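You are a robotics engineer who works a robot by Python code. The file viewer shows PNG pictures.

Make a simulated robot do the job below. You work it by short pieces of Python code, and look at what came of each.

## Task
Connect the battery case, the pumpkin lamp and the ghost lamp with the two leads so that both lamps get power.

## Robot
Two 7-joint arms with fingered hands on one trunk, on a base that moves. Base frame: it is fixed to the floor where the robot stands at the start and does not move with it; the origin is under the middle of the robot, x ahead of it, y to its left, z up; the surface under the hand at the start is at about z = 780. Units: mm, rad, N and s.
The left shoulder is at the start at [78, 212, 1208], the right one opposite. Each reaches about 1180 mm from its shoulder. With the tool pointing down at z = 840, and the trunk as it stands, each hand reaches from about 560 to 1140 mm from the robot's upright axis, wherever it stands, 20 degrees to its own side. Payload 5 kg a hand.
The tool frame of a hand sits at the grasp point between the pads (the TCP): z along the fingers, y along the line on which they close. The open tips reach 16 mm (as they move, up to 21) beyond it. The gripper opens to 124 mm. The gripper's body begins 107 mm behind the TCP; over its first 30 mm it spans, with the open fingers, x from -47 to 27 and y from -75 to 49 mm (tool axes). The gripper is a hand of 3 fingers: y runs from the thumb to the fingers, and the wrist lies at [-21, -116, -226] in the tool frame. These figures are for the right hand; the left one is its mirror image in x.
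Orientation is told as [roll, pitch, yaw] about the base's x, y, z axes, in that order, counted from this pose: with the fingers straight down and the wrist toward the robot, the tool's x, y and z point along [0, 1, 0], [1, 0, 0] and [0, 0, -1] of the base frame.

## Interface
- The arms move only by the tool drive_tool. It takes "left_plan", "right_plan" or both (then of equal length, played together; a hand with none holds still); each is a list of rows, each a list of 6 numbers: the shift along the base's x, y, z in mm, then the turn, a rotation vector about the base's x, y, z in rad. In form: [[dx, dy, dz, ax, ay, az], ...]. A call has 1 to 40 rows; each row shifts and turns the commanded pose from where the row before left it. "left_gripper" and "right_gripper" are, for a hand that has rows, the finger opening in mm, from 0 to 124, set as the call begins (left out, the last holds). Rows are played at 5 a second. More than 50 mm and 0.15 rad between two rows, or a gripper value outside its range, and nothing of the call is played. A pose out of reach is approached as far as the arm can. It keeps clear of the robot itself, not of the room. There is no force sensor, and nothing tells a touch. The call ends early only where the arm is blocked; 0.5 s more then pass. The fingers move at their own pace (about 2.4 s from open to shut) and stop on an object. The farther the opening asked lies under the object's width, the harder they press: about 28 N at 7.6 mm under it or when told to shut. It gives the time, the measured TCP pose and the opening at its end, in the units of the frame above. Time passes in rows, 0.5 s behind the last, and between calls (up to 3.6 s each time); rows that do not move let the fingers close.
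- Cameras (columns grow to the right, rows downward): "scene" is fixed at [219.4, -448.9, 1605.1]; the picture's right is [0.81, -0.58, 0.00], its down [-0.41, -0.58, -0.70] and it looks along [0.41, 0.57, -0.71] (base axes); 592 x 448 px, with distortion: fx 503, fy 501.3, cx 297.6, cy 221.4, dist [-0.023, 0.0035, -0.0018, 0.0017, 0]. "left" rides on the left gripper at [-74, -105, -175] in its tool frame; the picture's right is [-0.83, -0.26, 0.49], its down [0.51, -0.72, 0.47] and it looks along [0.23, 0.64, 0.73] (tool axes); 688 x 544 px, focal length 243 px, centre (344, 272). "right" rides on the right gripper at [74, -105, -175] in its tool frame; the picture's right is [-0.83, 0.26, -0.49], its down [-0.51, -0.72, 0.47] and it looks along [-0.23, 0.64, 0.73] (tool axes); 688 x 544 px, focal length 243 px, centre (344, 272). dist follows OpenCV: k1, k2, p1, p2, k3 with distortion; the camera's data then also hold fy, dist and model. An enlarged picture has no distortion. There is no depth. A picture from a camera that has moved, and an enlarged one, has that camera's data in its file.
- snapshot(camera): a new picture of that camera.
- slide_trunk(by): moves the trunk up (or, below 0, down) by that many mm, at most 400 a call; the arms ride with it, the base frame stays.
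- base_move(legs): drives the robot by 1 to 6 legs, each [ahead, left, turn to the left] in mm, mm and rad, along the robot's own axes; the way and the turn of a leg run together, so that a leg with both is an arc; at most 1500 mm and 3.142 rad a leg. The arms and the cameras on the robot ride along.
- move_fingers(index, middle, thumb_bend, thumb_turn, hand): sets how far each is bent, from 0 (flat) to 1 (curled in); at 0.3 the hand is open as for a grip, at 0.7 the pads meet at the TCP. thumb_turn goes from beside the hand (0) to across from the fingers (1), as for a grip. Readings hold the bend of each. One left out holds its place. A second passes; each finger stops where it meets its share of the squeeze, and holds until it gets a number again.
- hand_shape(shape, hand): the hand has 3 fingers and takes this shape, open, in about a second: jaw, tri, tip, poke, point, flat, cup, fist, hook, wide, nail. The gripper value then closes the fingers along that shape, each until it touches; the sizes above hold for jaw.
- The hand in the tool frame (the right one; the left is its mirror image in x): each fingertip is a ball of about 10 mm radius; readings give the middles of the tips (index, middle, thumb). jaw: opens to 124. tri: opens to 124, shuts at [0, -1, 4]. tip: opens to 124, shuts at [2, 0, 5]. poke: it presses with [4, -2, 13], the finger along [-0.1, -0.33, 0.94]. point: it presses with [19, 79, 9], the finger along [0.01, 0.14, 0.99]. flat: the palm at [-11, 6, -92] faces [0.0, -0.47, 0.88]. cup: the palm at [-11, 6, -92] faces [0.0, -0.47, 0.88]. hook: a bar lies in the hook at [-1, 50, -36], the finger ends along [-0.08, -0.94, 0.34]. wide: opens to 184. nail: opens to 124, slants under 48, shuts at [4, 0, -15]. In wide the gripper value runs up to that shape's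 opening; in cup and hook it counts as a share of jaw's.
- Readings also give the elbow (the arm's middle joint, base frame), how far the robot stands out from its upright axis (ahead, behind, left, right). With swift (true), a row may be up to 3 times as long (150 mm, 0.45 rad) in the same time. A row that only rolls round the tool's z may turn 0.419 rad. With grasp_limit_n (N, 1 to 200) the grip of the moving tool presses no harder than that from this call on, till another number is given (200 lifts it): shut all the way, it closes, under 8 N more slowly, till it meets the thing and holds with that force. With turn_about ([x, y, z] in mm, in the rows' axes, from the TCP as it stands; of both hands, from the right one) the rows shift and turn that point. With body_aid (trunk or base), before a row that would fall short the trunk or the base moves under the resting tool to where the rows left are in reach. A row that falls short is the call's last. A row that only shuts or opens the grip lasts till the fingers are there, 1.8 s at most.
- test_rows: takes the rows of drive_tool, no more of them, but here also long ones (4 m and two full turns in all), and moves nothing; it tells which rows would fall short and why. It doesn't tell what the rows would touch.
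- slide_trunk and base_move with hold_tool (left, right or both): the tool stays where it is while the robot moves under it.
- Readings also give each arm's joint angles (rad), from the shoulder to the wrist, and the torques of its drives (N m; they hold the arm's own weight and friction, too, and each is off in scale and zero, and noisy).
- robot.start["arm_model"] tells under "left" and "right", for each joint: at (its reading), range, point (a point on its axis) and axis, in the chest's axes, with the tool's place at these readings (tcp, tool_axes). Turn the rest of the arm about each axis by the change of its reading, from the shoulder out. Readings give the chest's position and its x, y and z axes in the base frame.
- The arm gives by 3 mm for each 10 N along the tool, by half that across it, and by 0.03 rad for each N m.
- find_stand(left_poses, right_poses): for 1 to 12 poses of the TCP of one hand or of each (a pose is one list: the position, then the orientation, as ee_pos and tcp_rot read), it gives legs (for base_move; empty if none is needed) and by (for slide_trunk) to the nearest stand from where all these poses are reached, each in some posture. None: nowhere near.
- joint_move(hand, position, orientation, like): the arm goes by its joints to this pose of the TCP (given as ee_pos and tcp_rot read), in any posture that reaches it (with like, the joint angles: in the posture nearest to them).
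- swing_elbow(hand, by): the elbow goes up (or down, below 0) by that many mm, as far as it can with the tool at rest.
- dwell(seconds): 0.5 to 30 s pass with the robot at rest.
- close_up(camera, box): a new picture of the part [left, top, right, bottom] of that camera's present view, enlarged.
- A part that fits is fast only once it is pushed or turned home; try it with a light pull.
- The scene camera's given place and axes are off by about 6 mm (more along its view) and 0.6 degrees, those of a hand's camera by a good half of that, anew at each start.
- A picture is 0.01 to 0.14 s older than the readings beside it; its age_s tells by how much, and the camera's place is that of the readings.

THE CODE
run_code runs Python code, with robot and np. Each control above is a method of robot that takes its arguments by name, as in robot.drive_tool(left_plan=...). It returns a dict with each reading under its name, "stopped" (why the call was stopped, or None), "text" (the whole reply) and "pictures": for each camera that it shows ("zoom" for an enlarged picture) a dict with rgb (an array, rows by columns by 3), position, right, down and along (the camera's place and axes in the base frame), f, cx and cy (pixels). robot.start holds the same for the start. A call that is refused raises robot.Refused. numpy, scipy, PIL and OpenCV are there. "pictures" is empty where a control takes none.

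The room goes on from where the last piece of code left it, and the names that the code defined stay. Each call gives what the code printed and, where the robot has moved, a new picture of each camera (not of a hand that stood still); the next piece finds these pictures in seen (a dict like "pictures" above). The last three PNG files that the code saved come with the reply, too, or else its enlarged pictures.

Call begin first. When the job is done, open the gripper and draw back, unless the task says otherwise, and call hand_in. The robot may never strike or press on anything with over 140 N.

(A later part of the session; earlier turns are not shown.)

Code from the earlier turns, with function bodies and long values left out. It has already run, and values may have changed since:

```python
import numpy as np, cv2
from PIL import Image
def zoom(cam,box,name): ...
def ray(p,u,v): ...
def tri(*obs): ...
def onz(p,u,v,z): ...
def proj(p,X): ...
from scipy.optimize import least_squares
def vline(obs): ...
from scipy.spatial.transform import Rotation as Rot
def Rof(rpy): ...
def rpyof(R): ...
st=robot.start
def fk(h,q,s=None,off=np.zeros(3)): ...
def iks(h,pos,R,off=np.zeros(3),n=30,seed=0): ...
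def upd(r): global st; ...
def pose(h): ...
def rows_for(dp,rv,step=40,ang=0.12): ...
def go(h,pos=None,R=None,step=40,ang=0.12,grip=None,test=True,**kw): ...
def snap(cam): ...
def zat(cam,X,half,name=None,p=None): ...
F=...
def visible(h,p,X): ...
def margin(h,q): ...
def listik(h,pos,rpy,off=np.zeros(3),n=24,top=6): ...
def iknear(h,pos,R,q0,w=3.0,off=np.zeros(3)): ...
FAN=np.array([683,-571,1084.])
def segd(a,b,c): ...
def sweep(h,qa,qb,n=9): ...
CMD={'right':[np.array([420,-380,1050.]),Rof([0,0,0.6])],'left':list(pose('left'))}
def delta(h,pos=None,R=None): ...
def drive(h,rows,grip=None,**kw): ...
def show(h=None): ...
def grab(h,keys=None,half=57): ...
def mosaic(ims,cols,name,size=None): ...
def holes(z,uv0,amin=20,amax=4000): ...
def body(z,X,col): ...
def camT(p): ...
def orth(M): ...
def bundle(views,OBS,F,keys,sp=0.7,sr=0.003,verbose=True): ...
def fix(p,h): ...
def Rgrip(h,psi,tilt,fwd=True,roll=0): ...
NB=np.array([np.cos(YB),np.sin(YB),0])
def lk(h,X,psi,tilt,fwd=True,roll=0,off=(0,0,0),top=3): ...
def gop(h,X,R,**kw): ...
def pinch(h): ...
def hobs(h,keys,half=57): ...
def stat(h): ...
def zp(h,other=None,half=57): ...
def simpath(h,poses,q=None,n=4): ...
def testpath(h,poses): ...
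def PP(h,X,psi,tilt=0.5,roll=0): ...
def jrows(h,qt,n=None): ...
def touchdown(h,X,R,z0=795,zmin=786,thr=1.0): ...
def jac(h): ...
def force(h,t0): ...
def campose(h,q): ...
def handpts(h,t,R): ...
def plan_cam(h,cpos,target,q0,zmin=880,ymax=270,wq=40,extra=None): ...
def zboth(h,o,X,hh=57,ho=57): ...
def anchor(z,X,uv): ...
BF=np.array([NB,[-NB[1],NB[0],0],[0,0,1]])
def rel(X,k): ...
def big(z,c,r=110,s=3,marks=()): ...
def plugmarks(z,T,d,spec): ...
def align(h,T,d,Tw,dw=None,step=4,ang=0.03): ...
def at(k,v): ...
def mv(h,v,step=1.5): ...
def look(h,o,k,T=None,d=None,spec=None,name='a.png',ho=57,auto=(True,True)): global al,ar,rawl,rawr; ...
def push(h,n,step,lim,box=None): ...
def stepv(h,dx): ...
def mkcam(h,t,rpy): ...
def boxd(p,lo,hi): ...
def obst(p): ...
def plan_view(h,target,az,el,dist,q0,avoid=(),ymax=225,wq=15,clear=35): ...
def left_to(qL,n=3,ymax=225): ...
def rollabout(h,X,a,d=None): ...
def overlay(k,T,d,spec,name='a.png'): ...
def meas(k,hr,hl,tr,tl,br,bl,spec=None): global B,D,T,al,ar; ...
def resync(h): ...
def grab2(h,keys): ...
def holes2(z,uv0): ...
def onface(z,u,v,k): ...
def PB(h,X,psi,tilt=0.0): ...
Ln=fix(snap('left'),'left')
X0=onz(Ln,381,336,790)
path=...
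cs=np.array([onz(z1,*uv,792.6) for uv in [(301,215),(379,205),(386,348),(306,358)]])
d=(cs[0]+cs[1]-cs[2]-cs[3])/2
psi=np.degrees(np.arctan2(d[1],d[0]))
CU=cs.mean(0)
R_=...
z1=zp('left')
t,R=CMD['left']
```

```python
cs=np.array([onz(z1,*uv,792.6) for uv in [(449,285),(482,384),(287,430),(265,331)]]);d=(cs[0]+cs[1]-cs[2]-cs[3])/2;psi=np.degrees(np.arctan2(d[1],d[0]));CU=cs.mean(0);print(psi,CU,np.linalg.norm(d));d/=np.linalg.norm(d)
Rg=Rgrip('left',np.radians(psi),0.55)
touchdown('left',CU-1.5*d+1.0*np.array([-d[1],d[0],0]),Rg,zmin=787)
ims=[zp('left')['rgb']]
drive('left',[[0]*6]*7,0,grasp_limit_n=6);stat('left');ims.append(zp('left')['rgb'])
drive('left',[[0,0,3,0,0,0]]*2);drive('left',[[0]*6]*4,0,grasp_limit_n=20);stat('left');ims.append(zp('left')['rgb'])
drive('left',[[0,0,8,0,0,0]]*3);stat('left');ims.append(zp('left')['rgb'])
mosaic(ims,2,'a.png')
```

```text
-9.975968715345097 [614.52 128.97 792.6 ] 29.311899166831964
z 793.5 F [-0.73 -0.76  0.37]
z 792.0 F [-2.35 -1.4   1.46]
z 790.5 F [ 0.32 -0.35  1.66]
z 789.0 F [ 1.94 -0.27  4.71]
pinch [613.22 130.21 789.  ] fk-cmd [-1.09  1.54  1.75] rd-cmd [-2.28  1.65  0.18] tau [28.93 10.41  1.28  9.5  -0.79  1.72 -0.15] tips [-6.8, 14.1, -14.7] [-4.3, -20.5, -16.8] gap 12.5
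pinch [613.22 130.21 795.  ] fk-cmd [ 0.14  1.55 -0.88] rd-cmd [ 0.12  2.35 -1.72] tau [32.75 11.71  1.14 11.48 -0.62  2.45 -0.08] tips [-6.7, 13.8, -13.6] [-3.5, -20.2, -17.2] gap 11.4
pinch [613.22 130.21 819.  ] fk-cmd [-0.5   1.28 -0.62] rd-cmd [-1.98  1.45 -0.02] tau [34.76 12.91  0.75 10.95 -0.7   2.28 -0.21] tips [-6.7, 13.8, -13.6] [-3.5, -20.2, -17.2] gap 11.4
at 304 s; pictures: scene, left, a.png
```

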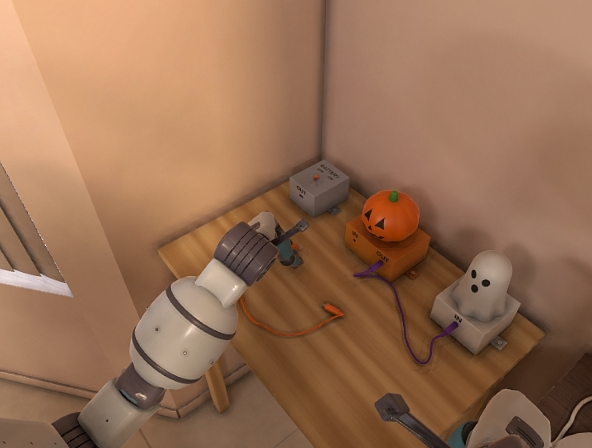

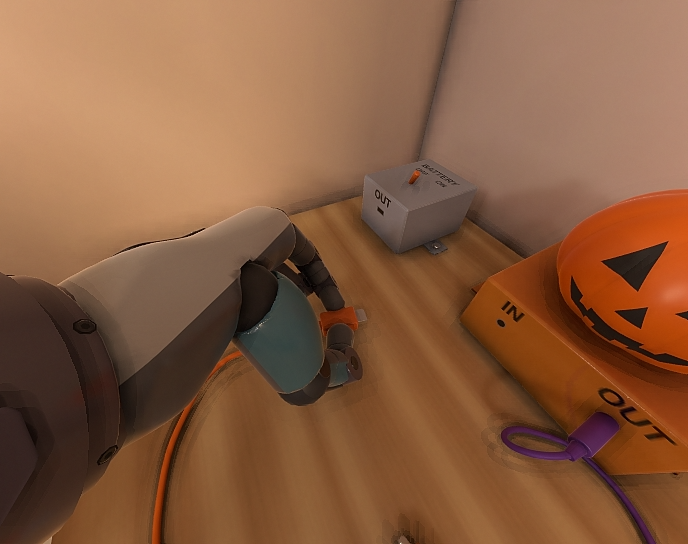

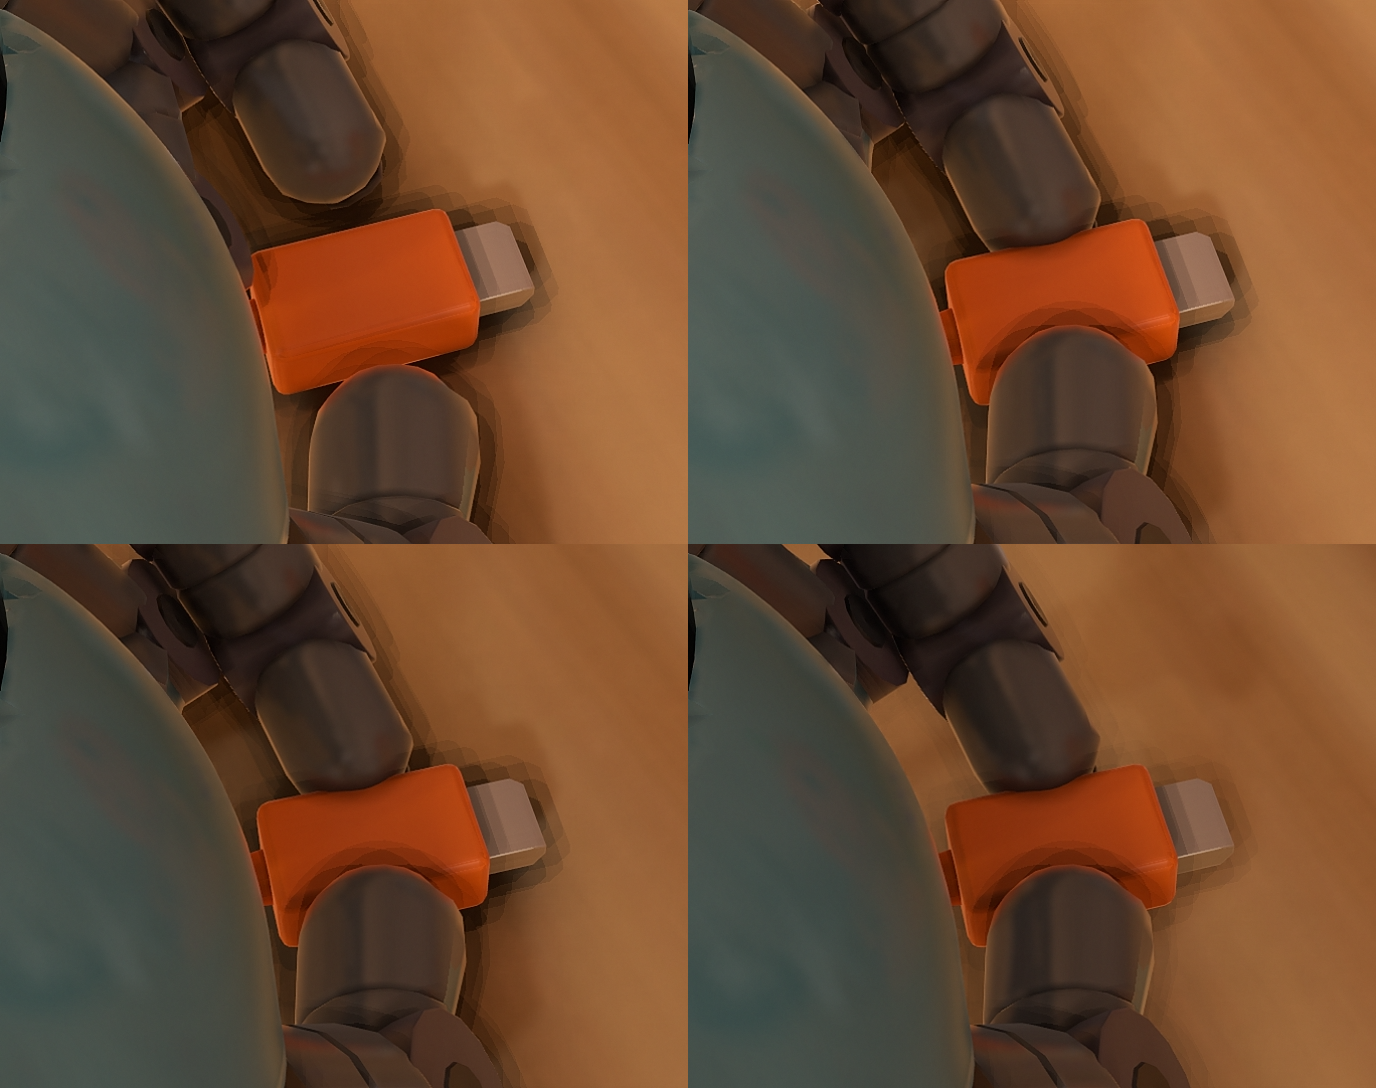

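```python
p_,R_=PP('left',[620,215,830],2.5,0.55);go('left',p_,R_,step=12,ang=0.05);show('left')
t,R=CMD['left'];av=[(t+R@[21,-116,-226]+dx*NB,150) for dx in (0,45,90)]+[(t+R@[-74,-105,-175]+dx*NB,90) for dx in (0,45,90)]+[(np.array([700,-12,820.]),60),(np.array([660,-12,810.]),50),(np.array([700,-200,820.]),60),(np.array([650,-200,810.]),50),(FAN,220)]
qR=plan_view('right',pinch('left')+[15,0,-5],84,18,380,st['right_joint angles'],av,clear=45)
sweep('right',st['right_joint angles'],qR,6)
```

```text
left cmd [624.43 215.19 815.12] [-0.55, -0.0, 1.614] read [624.9 215.8 816.3] [-0.555, -0.004, 1.615] gap 11.4 elbow [117.  28. 770.] q [ 0.77  0.25  0.23  1.89 -0.37 -1.56  1.46]
q [ 1.66  0.26 -1.36  1.45 -0.16 -0.3   0.67] cam [ 596. -148.  944.] dist 384 az 84 el 18 px 99 102 tcp [787. -44. 966.] [-0.86 -0.66  1.5 ] elbow [ 402. -612. 1022.] wrist [ 617. -224. 1023.] clear 45.0
0.00 tcp [ 497. -382. 1002.] wrist [ 381. -448. 1219.] elbow [ 286. -856. 1074.] fan 159 [ 0.2   0.   -0.01]
0.20 tcp [ 594. -314. 1005.] wrist [ 447. -410. 1189.] elbow [ 319. -813. 1058.] fan 148 [ 0.25 -0.21  0.13]
0.40 tcp [ 676. -250. 1005.] wrist [ 504. -367. 1153.] elbow [ 347. -767. 1045.] fan 116 [ 0.18 -0.44  0.3 ]
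0.60 tcp [ 737. -185. 1001.] wrist [ 552. -320. 1111.] elbow [ 371. -718. 1035.] fan 94 [-0.04 -0.65  0.58]
0.80 tcp [ 774. -116.  989.] wrist [ 589. -272. 1067.] elbow [ 389. -666. 1027.] fan 91 [-0.43 -0.75  1.01]
1.00 tcp [787. -44. 966.] wrist [ 617. -224. 1023.] elbow [ 402. -612. 1022.] fan 101 [-0.86 -0.66  1.5 ]
at 307 s; pictures: scene, left
```

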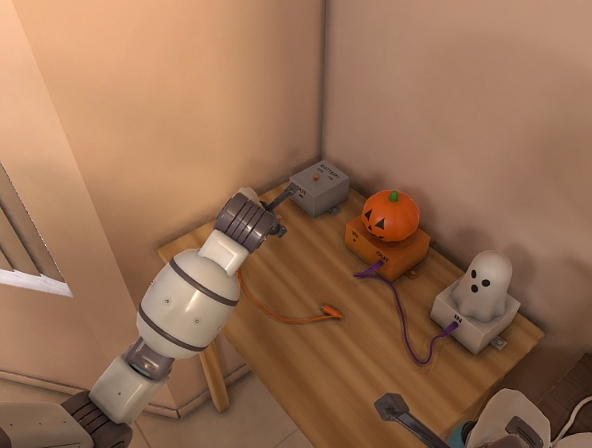

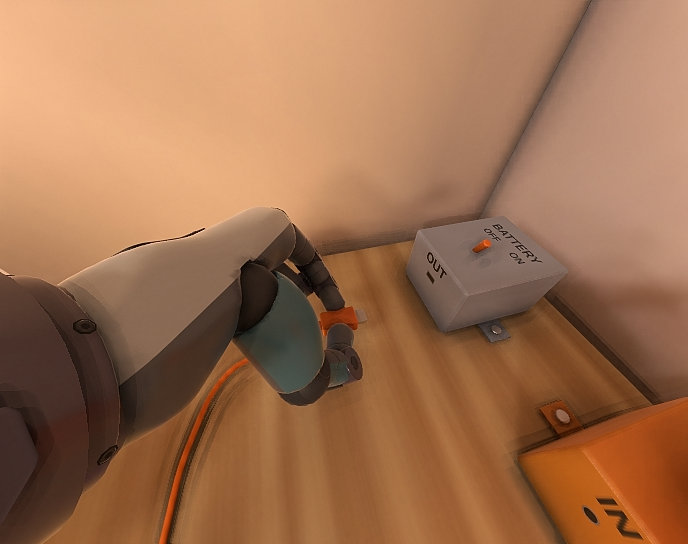

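```python
Rv=Rot.from_rotvec([0,0,-0.33]).as_matrix()@Rot.from_rotvec([0.55,0,0]).as_matrix()@Rof([0,0,np.pi/2])
path=[([560,-230,970],Rof([0.1,-0.1,0.6])),([665,-30,885],Rv)]
simpath('right',path);testpath('right',path)
print([obst(p).round() for p in handpts('right',np.array([665,-30,885.]),Rv)])
for p_,R_ in path:
    r=go('right',p_,R_,step=25,ang=0.08)
    if r['stopped']:break
p_,R_=PP('left',[580,205,835],2.5,0.55);go('left',p_,R_,step=12);show()
zl,zr=zboth('left','right',pinch('left')+[8,0,-4])
Image.fromarray(zl['rgb']).save('a.png');Image.fromarray(zr['rgb']).save('b.png')
```

```text
[ 560 -230  970] [ 1.68  0.58 -1.17  2.07  0.88 -1.27  0.82] e 0.0 m 0.45 elbow [ 360. -755. 1057.] wrist [ 471. -344. 1180.]
[665 -30 885] [ 1.57  0.28 -1.25  1.48  1.35 -0.5  -0.31] e 0.1 m 0.68 elbow [ 384. -619.  988.] wrist [ 615. -242. 1017.]
every row is in reach
[np.float64(77.0), np.float64(99.0), np.float64(59.0), np.float64(108.0), np.float64(141.0), np.float64(103.0), np.float64(142.0), np.float64(71.0), np.float64(198.0)]
left cmd [584.43 205.19 820.12] [-0.55, -0.0, 1.614] read [584.6 207.8 820. ] [-0.551, 0.001, 1.616] gap 11.0 elbow [ 88.  17. 759.] q [ 0.7   0.23  0.25  2.   -0.36 -1.6   1.43]
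right cmd [665. -30. 885.] [0.0, -0.55, 1.241] read [664.2 -29.8 884. ] [-0.005, -0.55, 1.241] gap 27.0 elbow [ 392. -625. 1009.] q [ 1.63  0.29 -1.34  1.48  1.38 -0.43 -0.27]
at 313 s; pictures: scene, right, left, a.png, b.png
```

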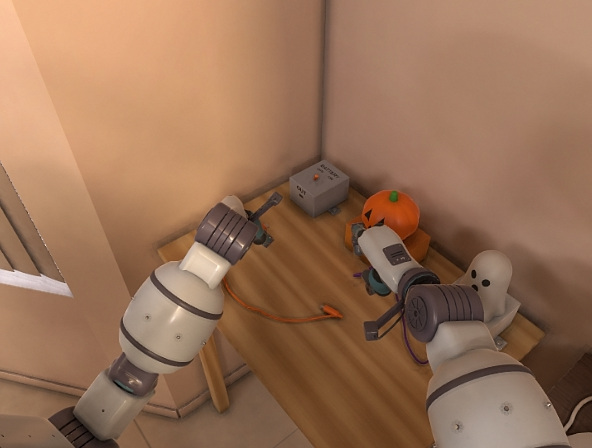

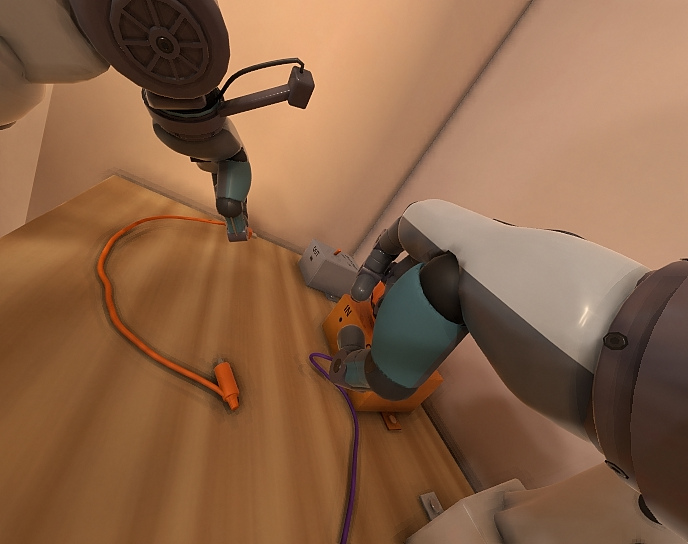

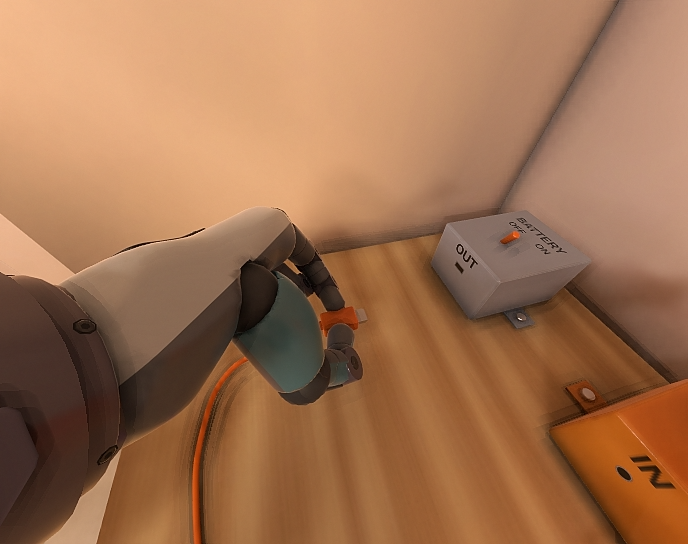

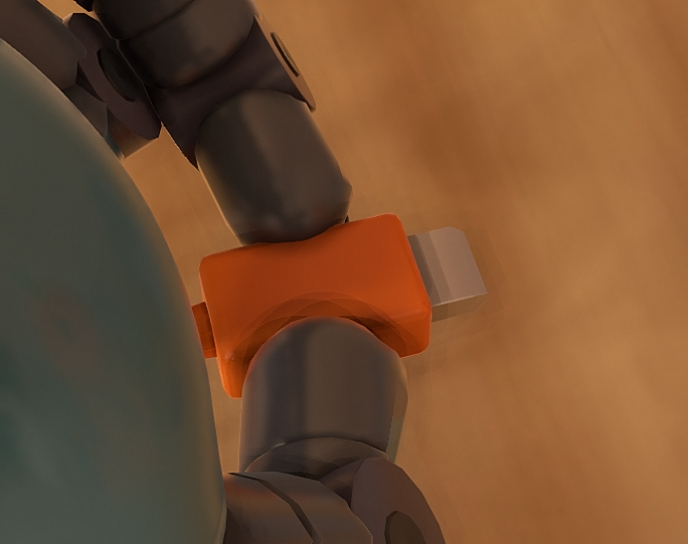

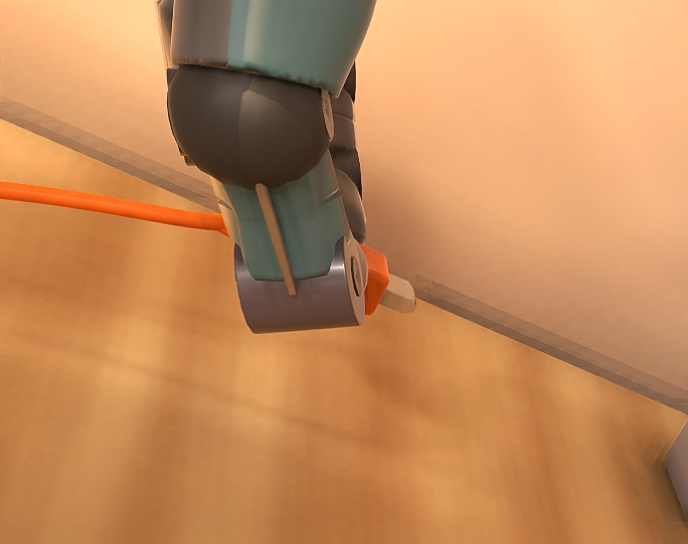

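```python
V_=[(zl,zr,[c.copy() for c in CMD['left']])]
home=[c.copy() for c in CMD['left']]
p_,R_=rollabout('left',pinch('left')+[0,0,-4],-0.75);p_=p_+[10,-90,25];simpath('left',[(p_,R_)]);testpath('left',[(p_,R_)])
go('left',p_,R_,step=12,ang=0.06);show('left')
zl,zr=zboth('left','right',pinch('left')+[8,0,-4]);V_.append((zl,zr,[c.copy() for c in CMD['left']]))
Image.fromarray(big(zl,(345,295),165,4)).save('a.png');Image.fromarray(big(zr,(344,272),165,4)).save('b.png')
```

```text
[595. 108. 848.] [ 0.91  0.03  0.53  1.99  0.05 -1.98  1.47] e 0.0 m 0.03 elbow [183. -66. 779.] wrist [ 457.  141. 1059.]
every row is in reach
left cmd [594.75 107.78 848.04] [-0.55, 0.75, 1.614] read [595.3 109.3 846.5] [-0.55, 0.748, 1.611] gap 10.6 elbow [138.  19. 775.] q [ 0.82  0.22  0.38  1.98  0.28 -1.93  1.71]
at 316 s; pictures: scene, left, a.png, b.png
```

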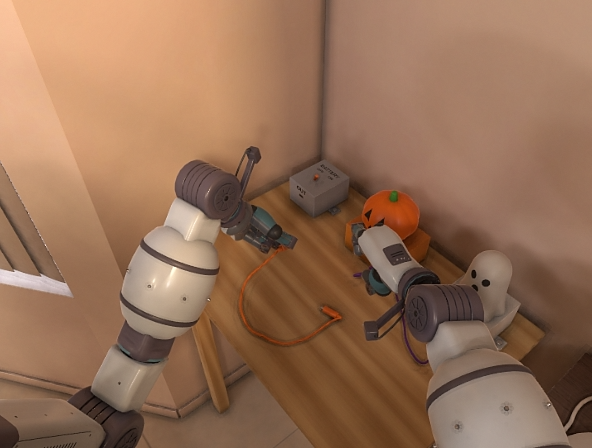

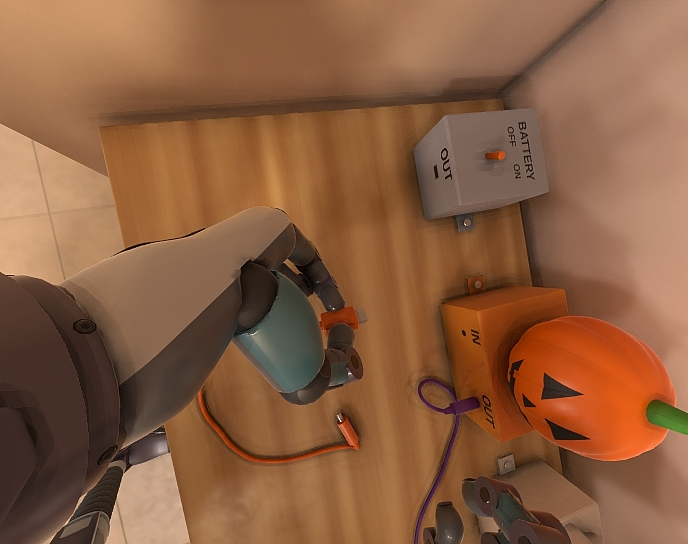

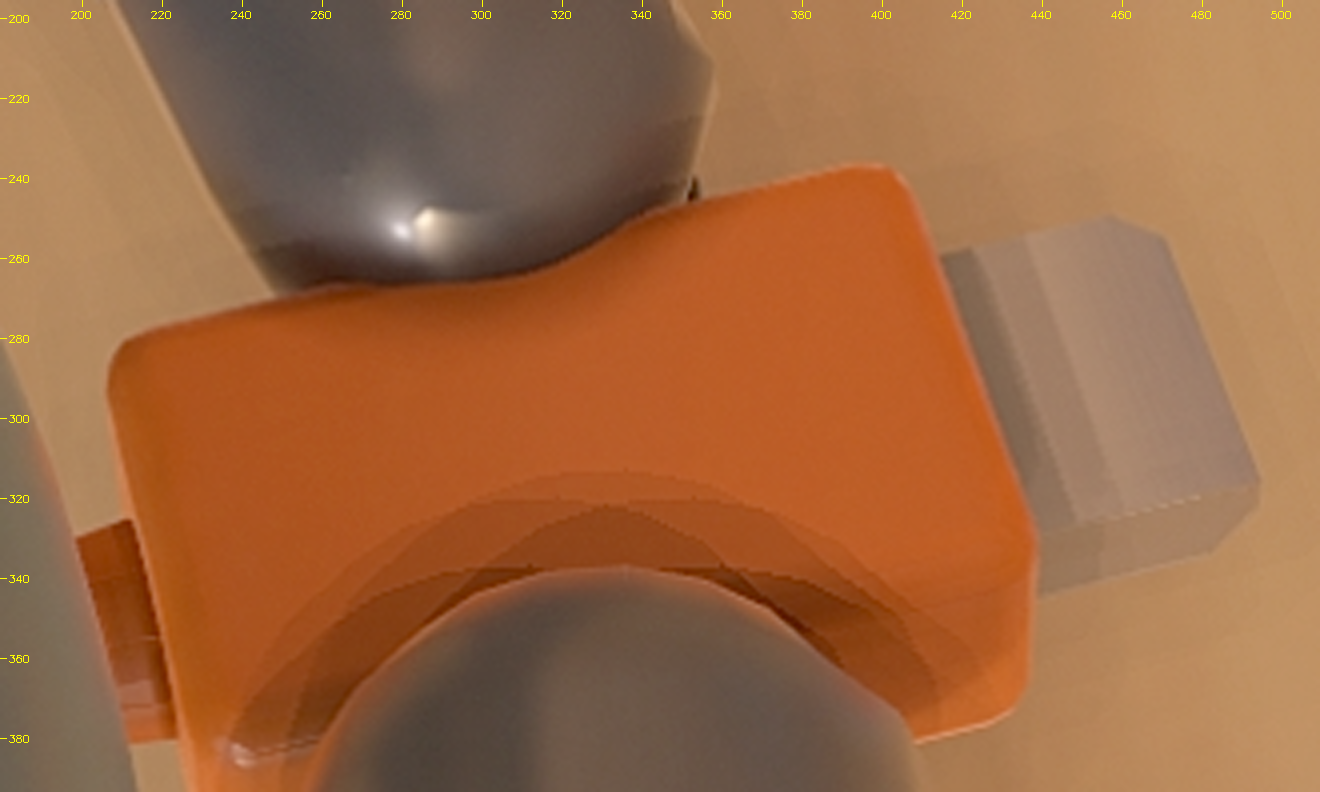

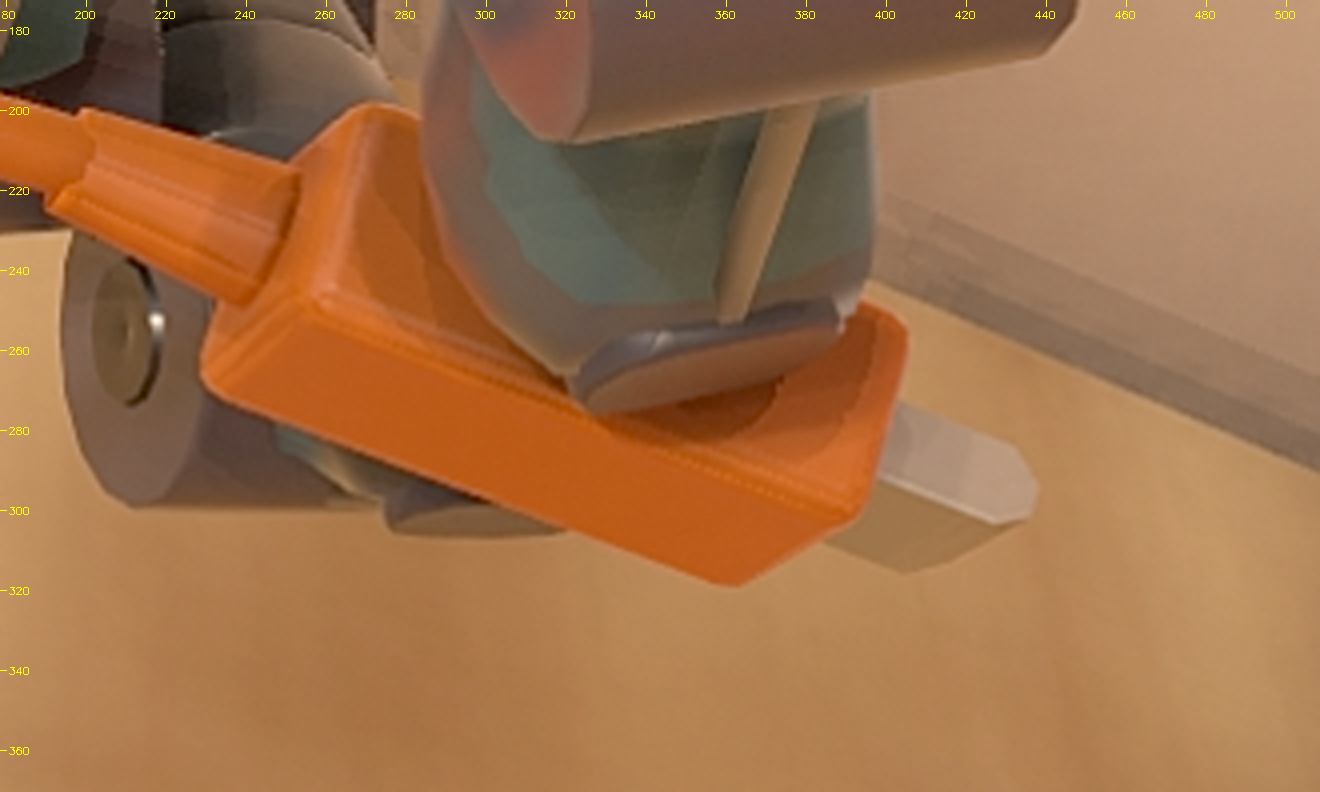

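```python
from scipy.spatial import ConvexHull
_g=np.random.default_rng(0).normal(size=(120,3));SPH=_g/np.linalg.norm(_g,axis=1)[:,None]
def projN(p,X):
    d=np.array(X)-p['position'];z=d@p['along'];return np.c_[p['cx']+p['f']*(d@p['right'])/z,p['cy']+p['f']*(d@p['down'])/z]
def usbpt(dm,kind,sy,sz):
    w,h,c,s=dm[:4]
    return np.array([0,sy*(w/2-s),sz*(h/2-s)]) if kind=='t' else np.array([-c,sy*w/2,sz*h/2]) if kind=='c' else np.array([-dm[4],sy*w/2,sz*h/2])
def bodyhull(z,T,R,dm):
    lt,W,H,L=dm[4:8];r=1.5
    cs=np.array([[x,y,zz] for x in(-lt-r,-lt-L+r) for y in(W/2-r,r-W/2) for zz in(H/2-r,r-H/2)])@R.T+T
    v=T-z['position'];v/=np.linalg.norm(v);a=np.cross(v,[0,0,1]);a/=np.linalg.norm(a);b=np.cross(v,a)
    ring=np.array([np.cos(t)*a+np.sin(t)*b for t in np.linspace(0,2*np.pi,32,endpoint=False)])*r
    pts=projN(z,(cs[:,None]+ring[None]).reshape(-1,3));return ConvexHull(pts),pts
def usbres(z,T,R,dm,pts,sil,off=(0,0)):
    out=[projN(z,[T+R@usbpt(dm,*k)])[0]+off-uv for k,uv in pts]
    if len(sil):
        Hh,_=bodyhull(z,T,R,dm);out.append(((np.array(sil,float)-off)@Hh.equations[:,:2].T+Hh.equations[:,2]).max(1))
    return np.concatenate(out)
def usbmarks(z,T,R,dm):
    Hh,pts=bodyhull(z,T,R,dm);m=[pts[np.r_[Hh.vertices,Hh.vertices[:1]]]]
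    Q=[(1,1),(1,-1),(-1,-1),(-1,1),(1,1)]
    for k in 'tc':m.append(projN(z,[T+R@usbpt(dm,k,*q) for q in Q]))
    for q in Q[:4]:m.append(projN(z,[T+R@usbpt(dm,k,*q) for k in 'tcb']))
    return m
ptsL=[(('c',1,1),(457,249)),(('t',1,1),(470.5,254.5)),(('t',-1,1),(494.5,315)),(('t',-1,-1),(494,321)),(('c',-1,-1),(483,333)),(('c',-1,1),(483,317))]
ptsR=[(('c',-1,1),(432,284)),(('t',-1,1),(438,293)),(('t',-1,-1),(436,301.5)),(('c',-1,-1),(427,303)),(('c',1,-1),(405,316))]
silL=[(225,275.5),(245,270.5),(370,241),(385,237.3),(410,249),(425,290),(436.5,323),(438.5,345),(437,360),(425,376),(412,380.5),(208,300),(215,335),(224,375)]
silR=[(255,210),(263,203),(275,198.5),(232,252),(229,265),(250,277),(300,297),(345,315),(372,314),(390,304),(398,285),(403,265),(398,250)]
t,Rh=CMD['left'];R0_=Rot.from_rotvec(NB*-0.75).as_matrix()@BF.T;T0=pinch('left')+R0_@[25,0,-4];dm0=np.array([12,4.5,1.7,1.2,9,18,12,30.])
def f(x):
    T=T0+x[:3];R=Rot.from_rotvec(x[3:6]).as_matrix()@R0_;dm=dm0+x[6:14]
    return np.r_[usbres(zl,T,R,dm,ptsL,silL),usbres(zr,T,R,dm,ptsR,silR,x[14:16]),x[6:14]/0.7,x[14:16]/10]
rr=least_squares(f,np.zeros(16),diff_step=None);x=rr.x;T=T0+x[:3];Ru=Rot.from_rotvec(x[3:6]).as_matrix()@R0_;DM=dm0+x[6:14]
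print('dims',DM,'off',x[14:],'rms',np.sqrt(np.mean(rr.fun**2)))
Tt=Rh.T@(T-t);Rt=Rh.T@Ru;print('tip in tool',Tt);print('attitude at home',np.round(Rot.from_matrix(BF@home[1]@Rt).as_rotvec(),3).tolist())
zr2=dict(zr);zr2['cx']+=x[14];zr2['cy']+=x[15]
mosaic([big(zl,(345,310),165,4,usbmarks(zl,T,Ru,DM)),big(zr,(330,262),165,4,usbmarks(zr2,T,Ru,DM))],1,'a.png')
```

```text
dims [12.12  4.    1.91  0.91  9.12 17.7  11.86 29.4 ] off [-9.79 -7.11] rms 0.6330872741436041
tip in tool [-24.26  -3.11   3.25]
attitude at home [-0.031, -0.014, 0.001]
at 316 s; pictures: a.png
```

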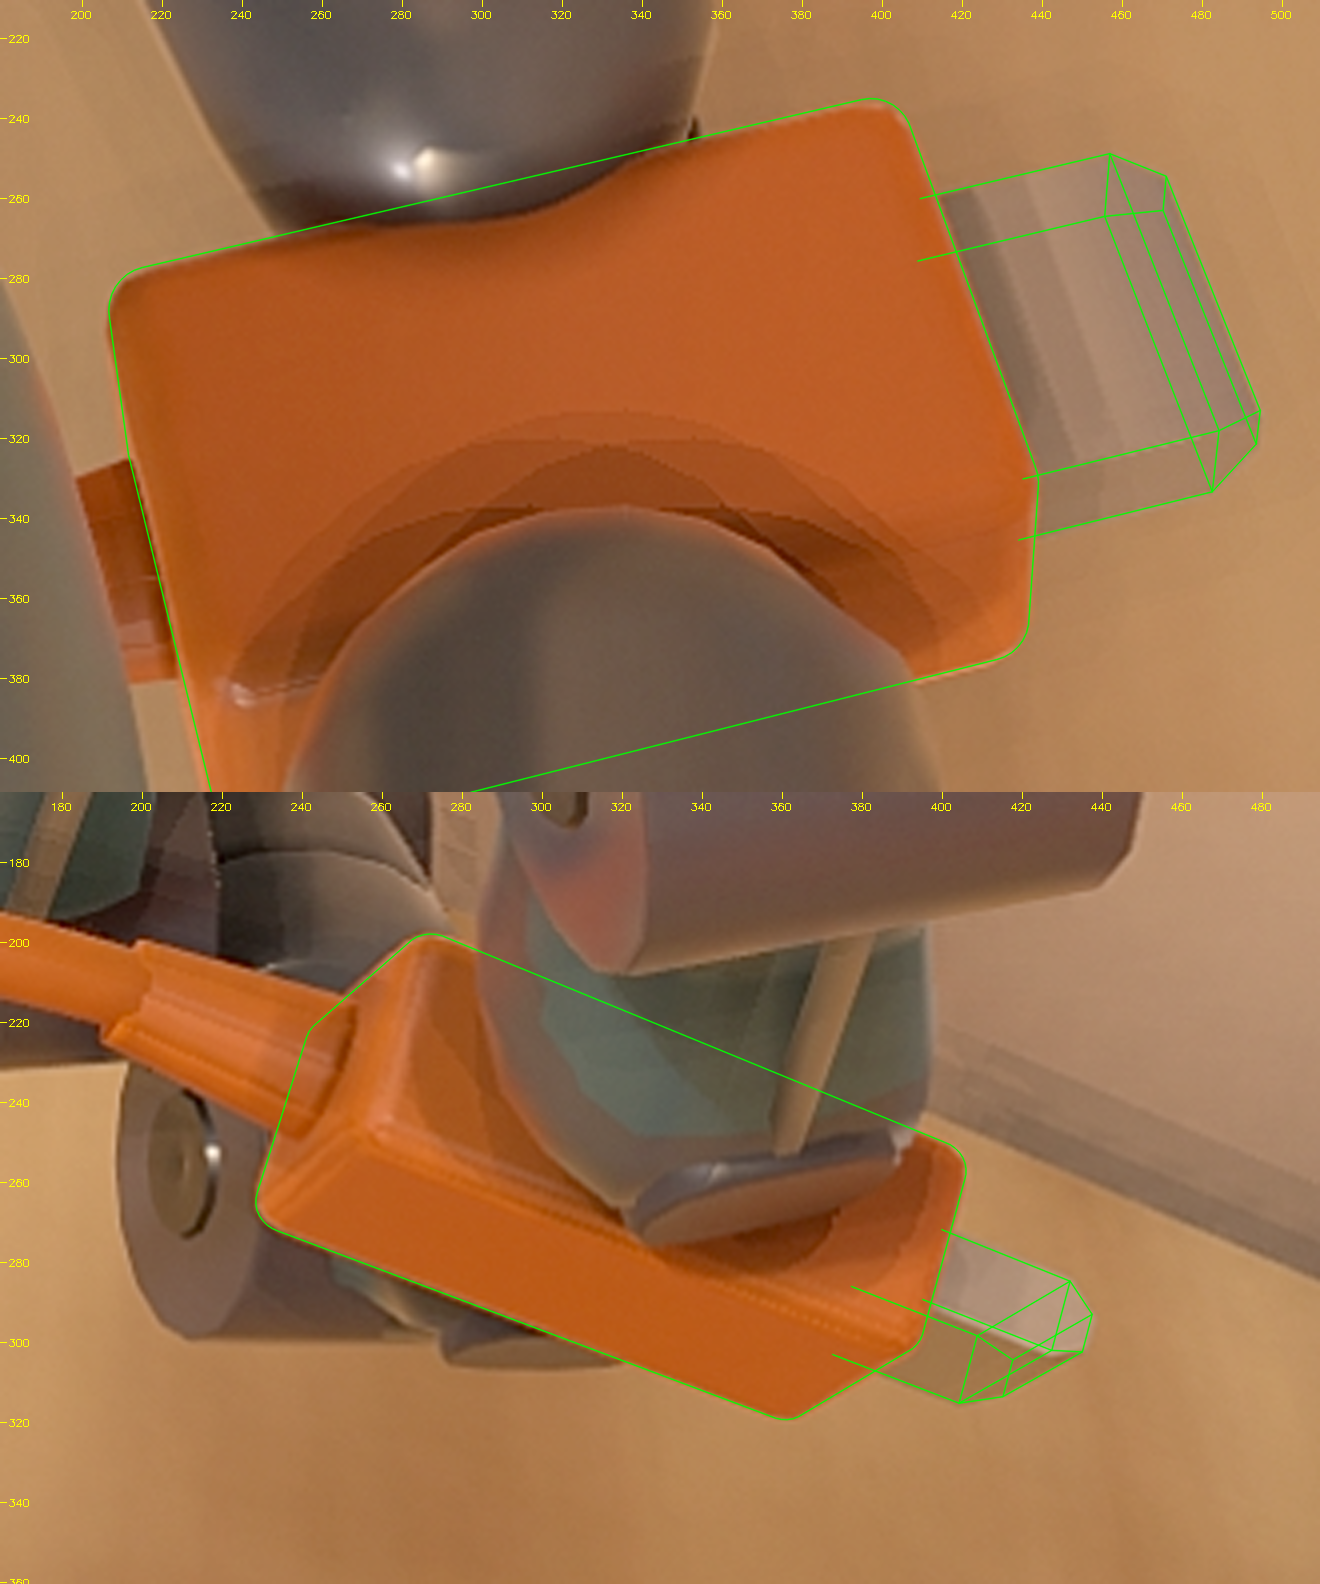

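```python
Rw=BF.T@Rt.T
def usbto(v,**kw):return go('left',at('usb',v)-Rw@Tt,Rw,**kw)
usbto([-90,-15,10],step=14,ang=0.06);usbto([-14,0,0],step=8);show('left')
rawl_,rawr_=zboth('left','right',F['usb']-15*NB)
t,Rh=CMD['left'];T=t+Rh@Tt;Ru=Rh@Rt
for z in (rawl_,rawr_):print(proj(z,F['usb']),holes(z,proj(z,F['usb']))[:1])
mosaic([big(rawl_,(344,272),220,3,usbmarks(rawl_,T,Ru,DM)),big(rawr_,(330,262),165,4,usbmarks(rawr_,T,Ru,DM))],1,'a.png')
```

```text
left cmd [689.35 250.1  808.28] [-0.536, -0.031, 1.614] read [689.6 251.6 807.3] [-0.538, -0.031, 1.612] gap 10.6 elbow [152. 118. 821.] q [ 0.87  0.47  0.03  1.67 -0.23 -1.54  1.66]
[446.59 253.39] [(np.float64(150.27604937885877), np.float64(319.78333333333336), np.float64(334.03333333333336), 60)]
[387.69 292.58] [(np.float64(8.686923727521613), np.float64(386.78661087866107), np.float64(283.9456066945607), 239)]
at 322 s; pictures: scene, left, a.png
```

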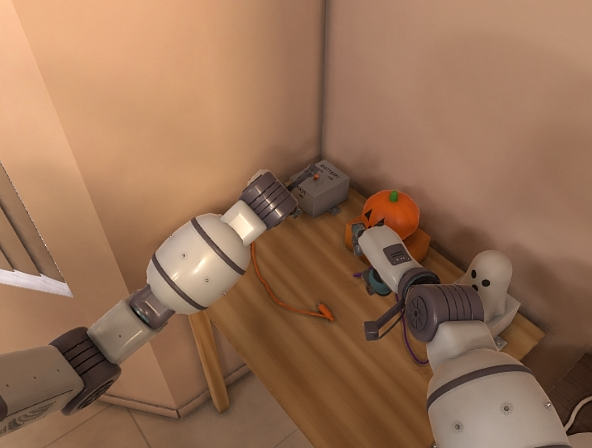

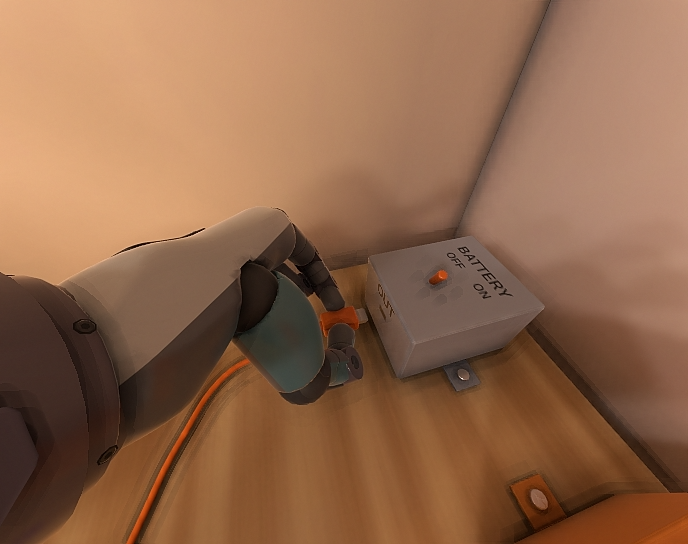

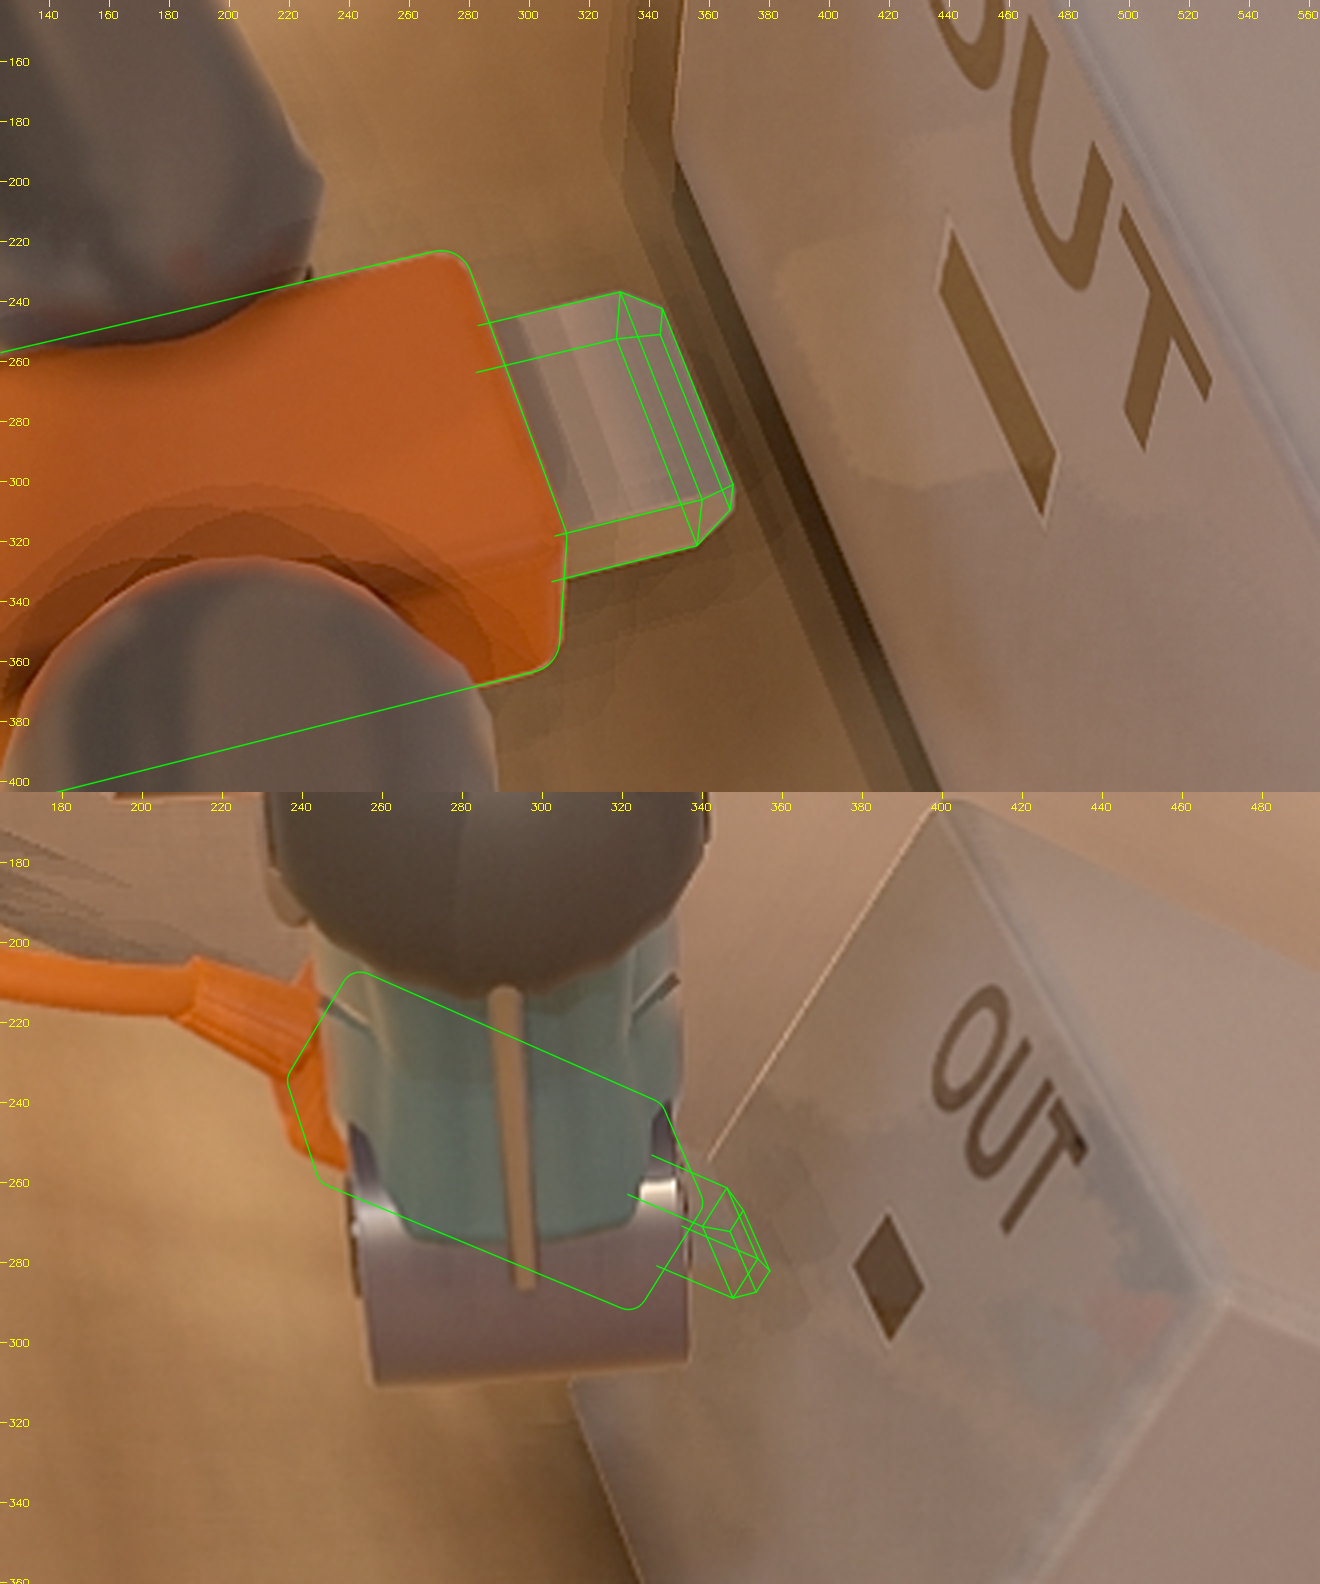

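```python
def sock(z,w=13.3,h=5.5):return projN(z,[at('usb',[0,a*w/2,b*h/2]) for a,b in [(1,1),(1,-1),(-1,-1),(-1,1),(1,1)]])
def enh(z,c,r,s,marks=()):
    z=dict(z);im=z['rgb'].astype(float);x0,y0=int(c[0]),int(c[1]);p=im[max(0,y0-r//2):y0+r//2,max(0,x0-r//2):x0+r//2].reshape(-1,3)
    lo,hi=np.percentile(p,2,0),np.percentile(p,98,0);z['rgb']=(255*np.clip((im-lo)/(hi-lo)*0.8+0.1,0,1)**1.4).astype(np.uint8);return big(z,c,r,s,marks)
aL=anchor(rawl_,F['usb'],(456.4,263.6));aR=anchor(rawr_,F['usb'],(386.8,283.9))
mosaic([big(aL,(440,262),80,6,[sock(aL)]),enh(aR,(365,275),60,8,[sock(aR)]),enh(aR,(235,232),60,8)],1,'a.png')
```

```text
at 322 s; pictures: a.png
```

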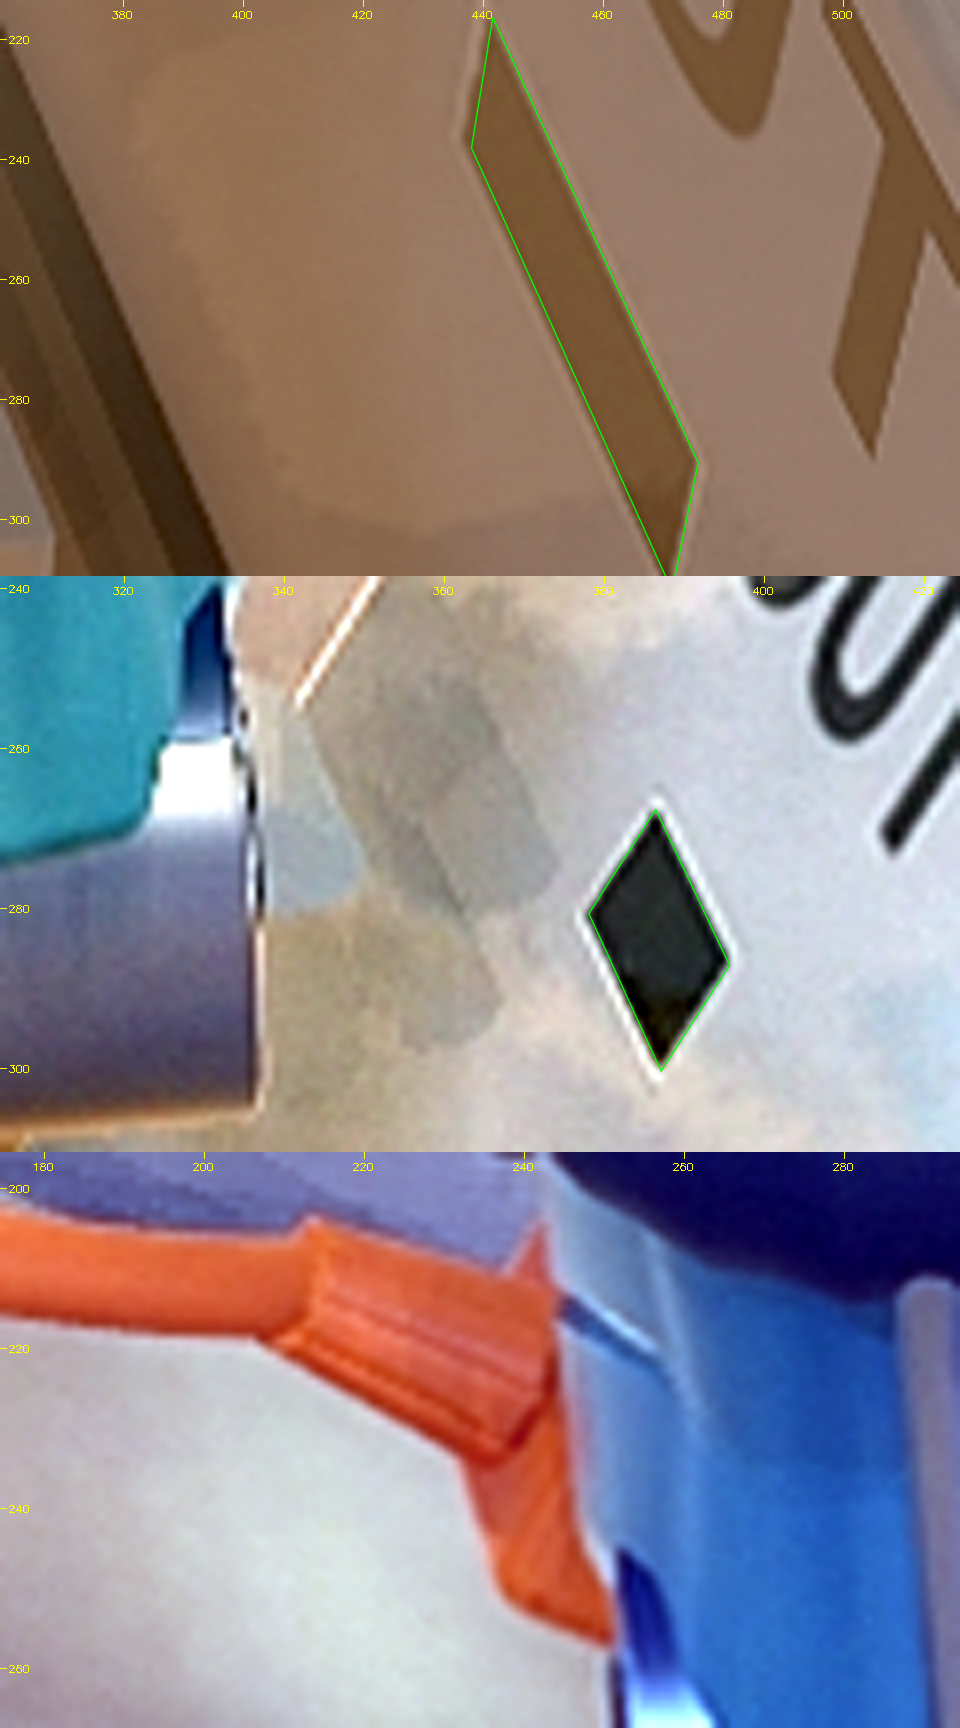

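```python
KL=[('c',1,1),('t',1,1),('t',-1,1),('t',-1,-1),('c',-1,-1)]
def usbsolve(hl,hr,ptsR,silR,dL=(0,0)):
    global aL,aR,Tm,Rm_
    aL=anchor(rawl_,F['usb'],hl);aR=anchor(rawr_,F['usb'],hr)
    t,Rh=CMD['left'];T0=t+Rh@Tt;R0_=Rh@Rt
    pl=[(k,projN(rawl_,[T0+R0_@usbpt(DM,*k)])[0]+dL) for k in KL]
    A=np.array([aL['right'],aL['down'],aL['along']]).T@np.array([rawl_['right'],rawl_['down'],rawl_['along']])
    Rm_=R0_
    rr=least_squares(lambda x:np.r_[usbres(aL,T0+x,Rm_,DM,pl,[]),usbres(aR,T0+x,Rm_,DM,ptsR,silR)],np.zeros(3))
    Tm=T0+rr.x;print('tip rel',rel(Tm,'usb'),'res',rr.fun.round(1));return rel(Tm,'usb')
v=usbsolve((456.4,263.6),(386.8,283.9),[(('t',-1,1),(350,273.5)),(('t',-1,-1),(347,278.5)),(('c',-1,-1),(340.5,280.5))],[(233,236),(237,249),(245,254.5),(241,207)])
def usblook():
    global rawl_,rawr_
    rawl_,rawr_=zboth('left','right',F['usb']-15*NB);t,Rh=CMD['left'];T=t+Rh@Tt;Ru=Rh@Rt
    c=holes(rawr_,proj(rawr_,F['usb'])+[0,-8])[:1];print(proj(rawl_,F['usb']),c)
    mosaic([big(rawl_,proj(rawl_,F['usb'])-[60,-15],130,5,usbmarks(rawl_,T,Ru,DM)),enh(rawr_,(372,280),60,8),enh(rawr_,proj(rawr_,T-40*NB)+[-5,-6],50,8)],1,'a.png')
mv('left',[-4-v[0],-v[1],-v[2]],step=2.5);usblook()
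```

```text
tip rel [-14.21   3.28  -2.1 ] res [ 0.5  0.8  0.3  0.8 -0.4 -0.4 -0.3 -0.4 -0.1 -0.6  0.1 -0.  -0.3  0.3
  0.4 -0.2  0.   0.1  0.1 -0.2]
[444.16 253.33] [(np.float64(5.731660098451841), np.float64(389.1775700934579), np.float64(290.1214953271028), 107)]
at 323 s; pictures: scene, left
```

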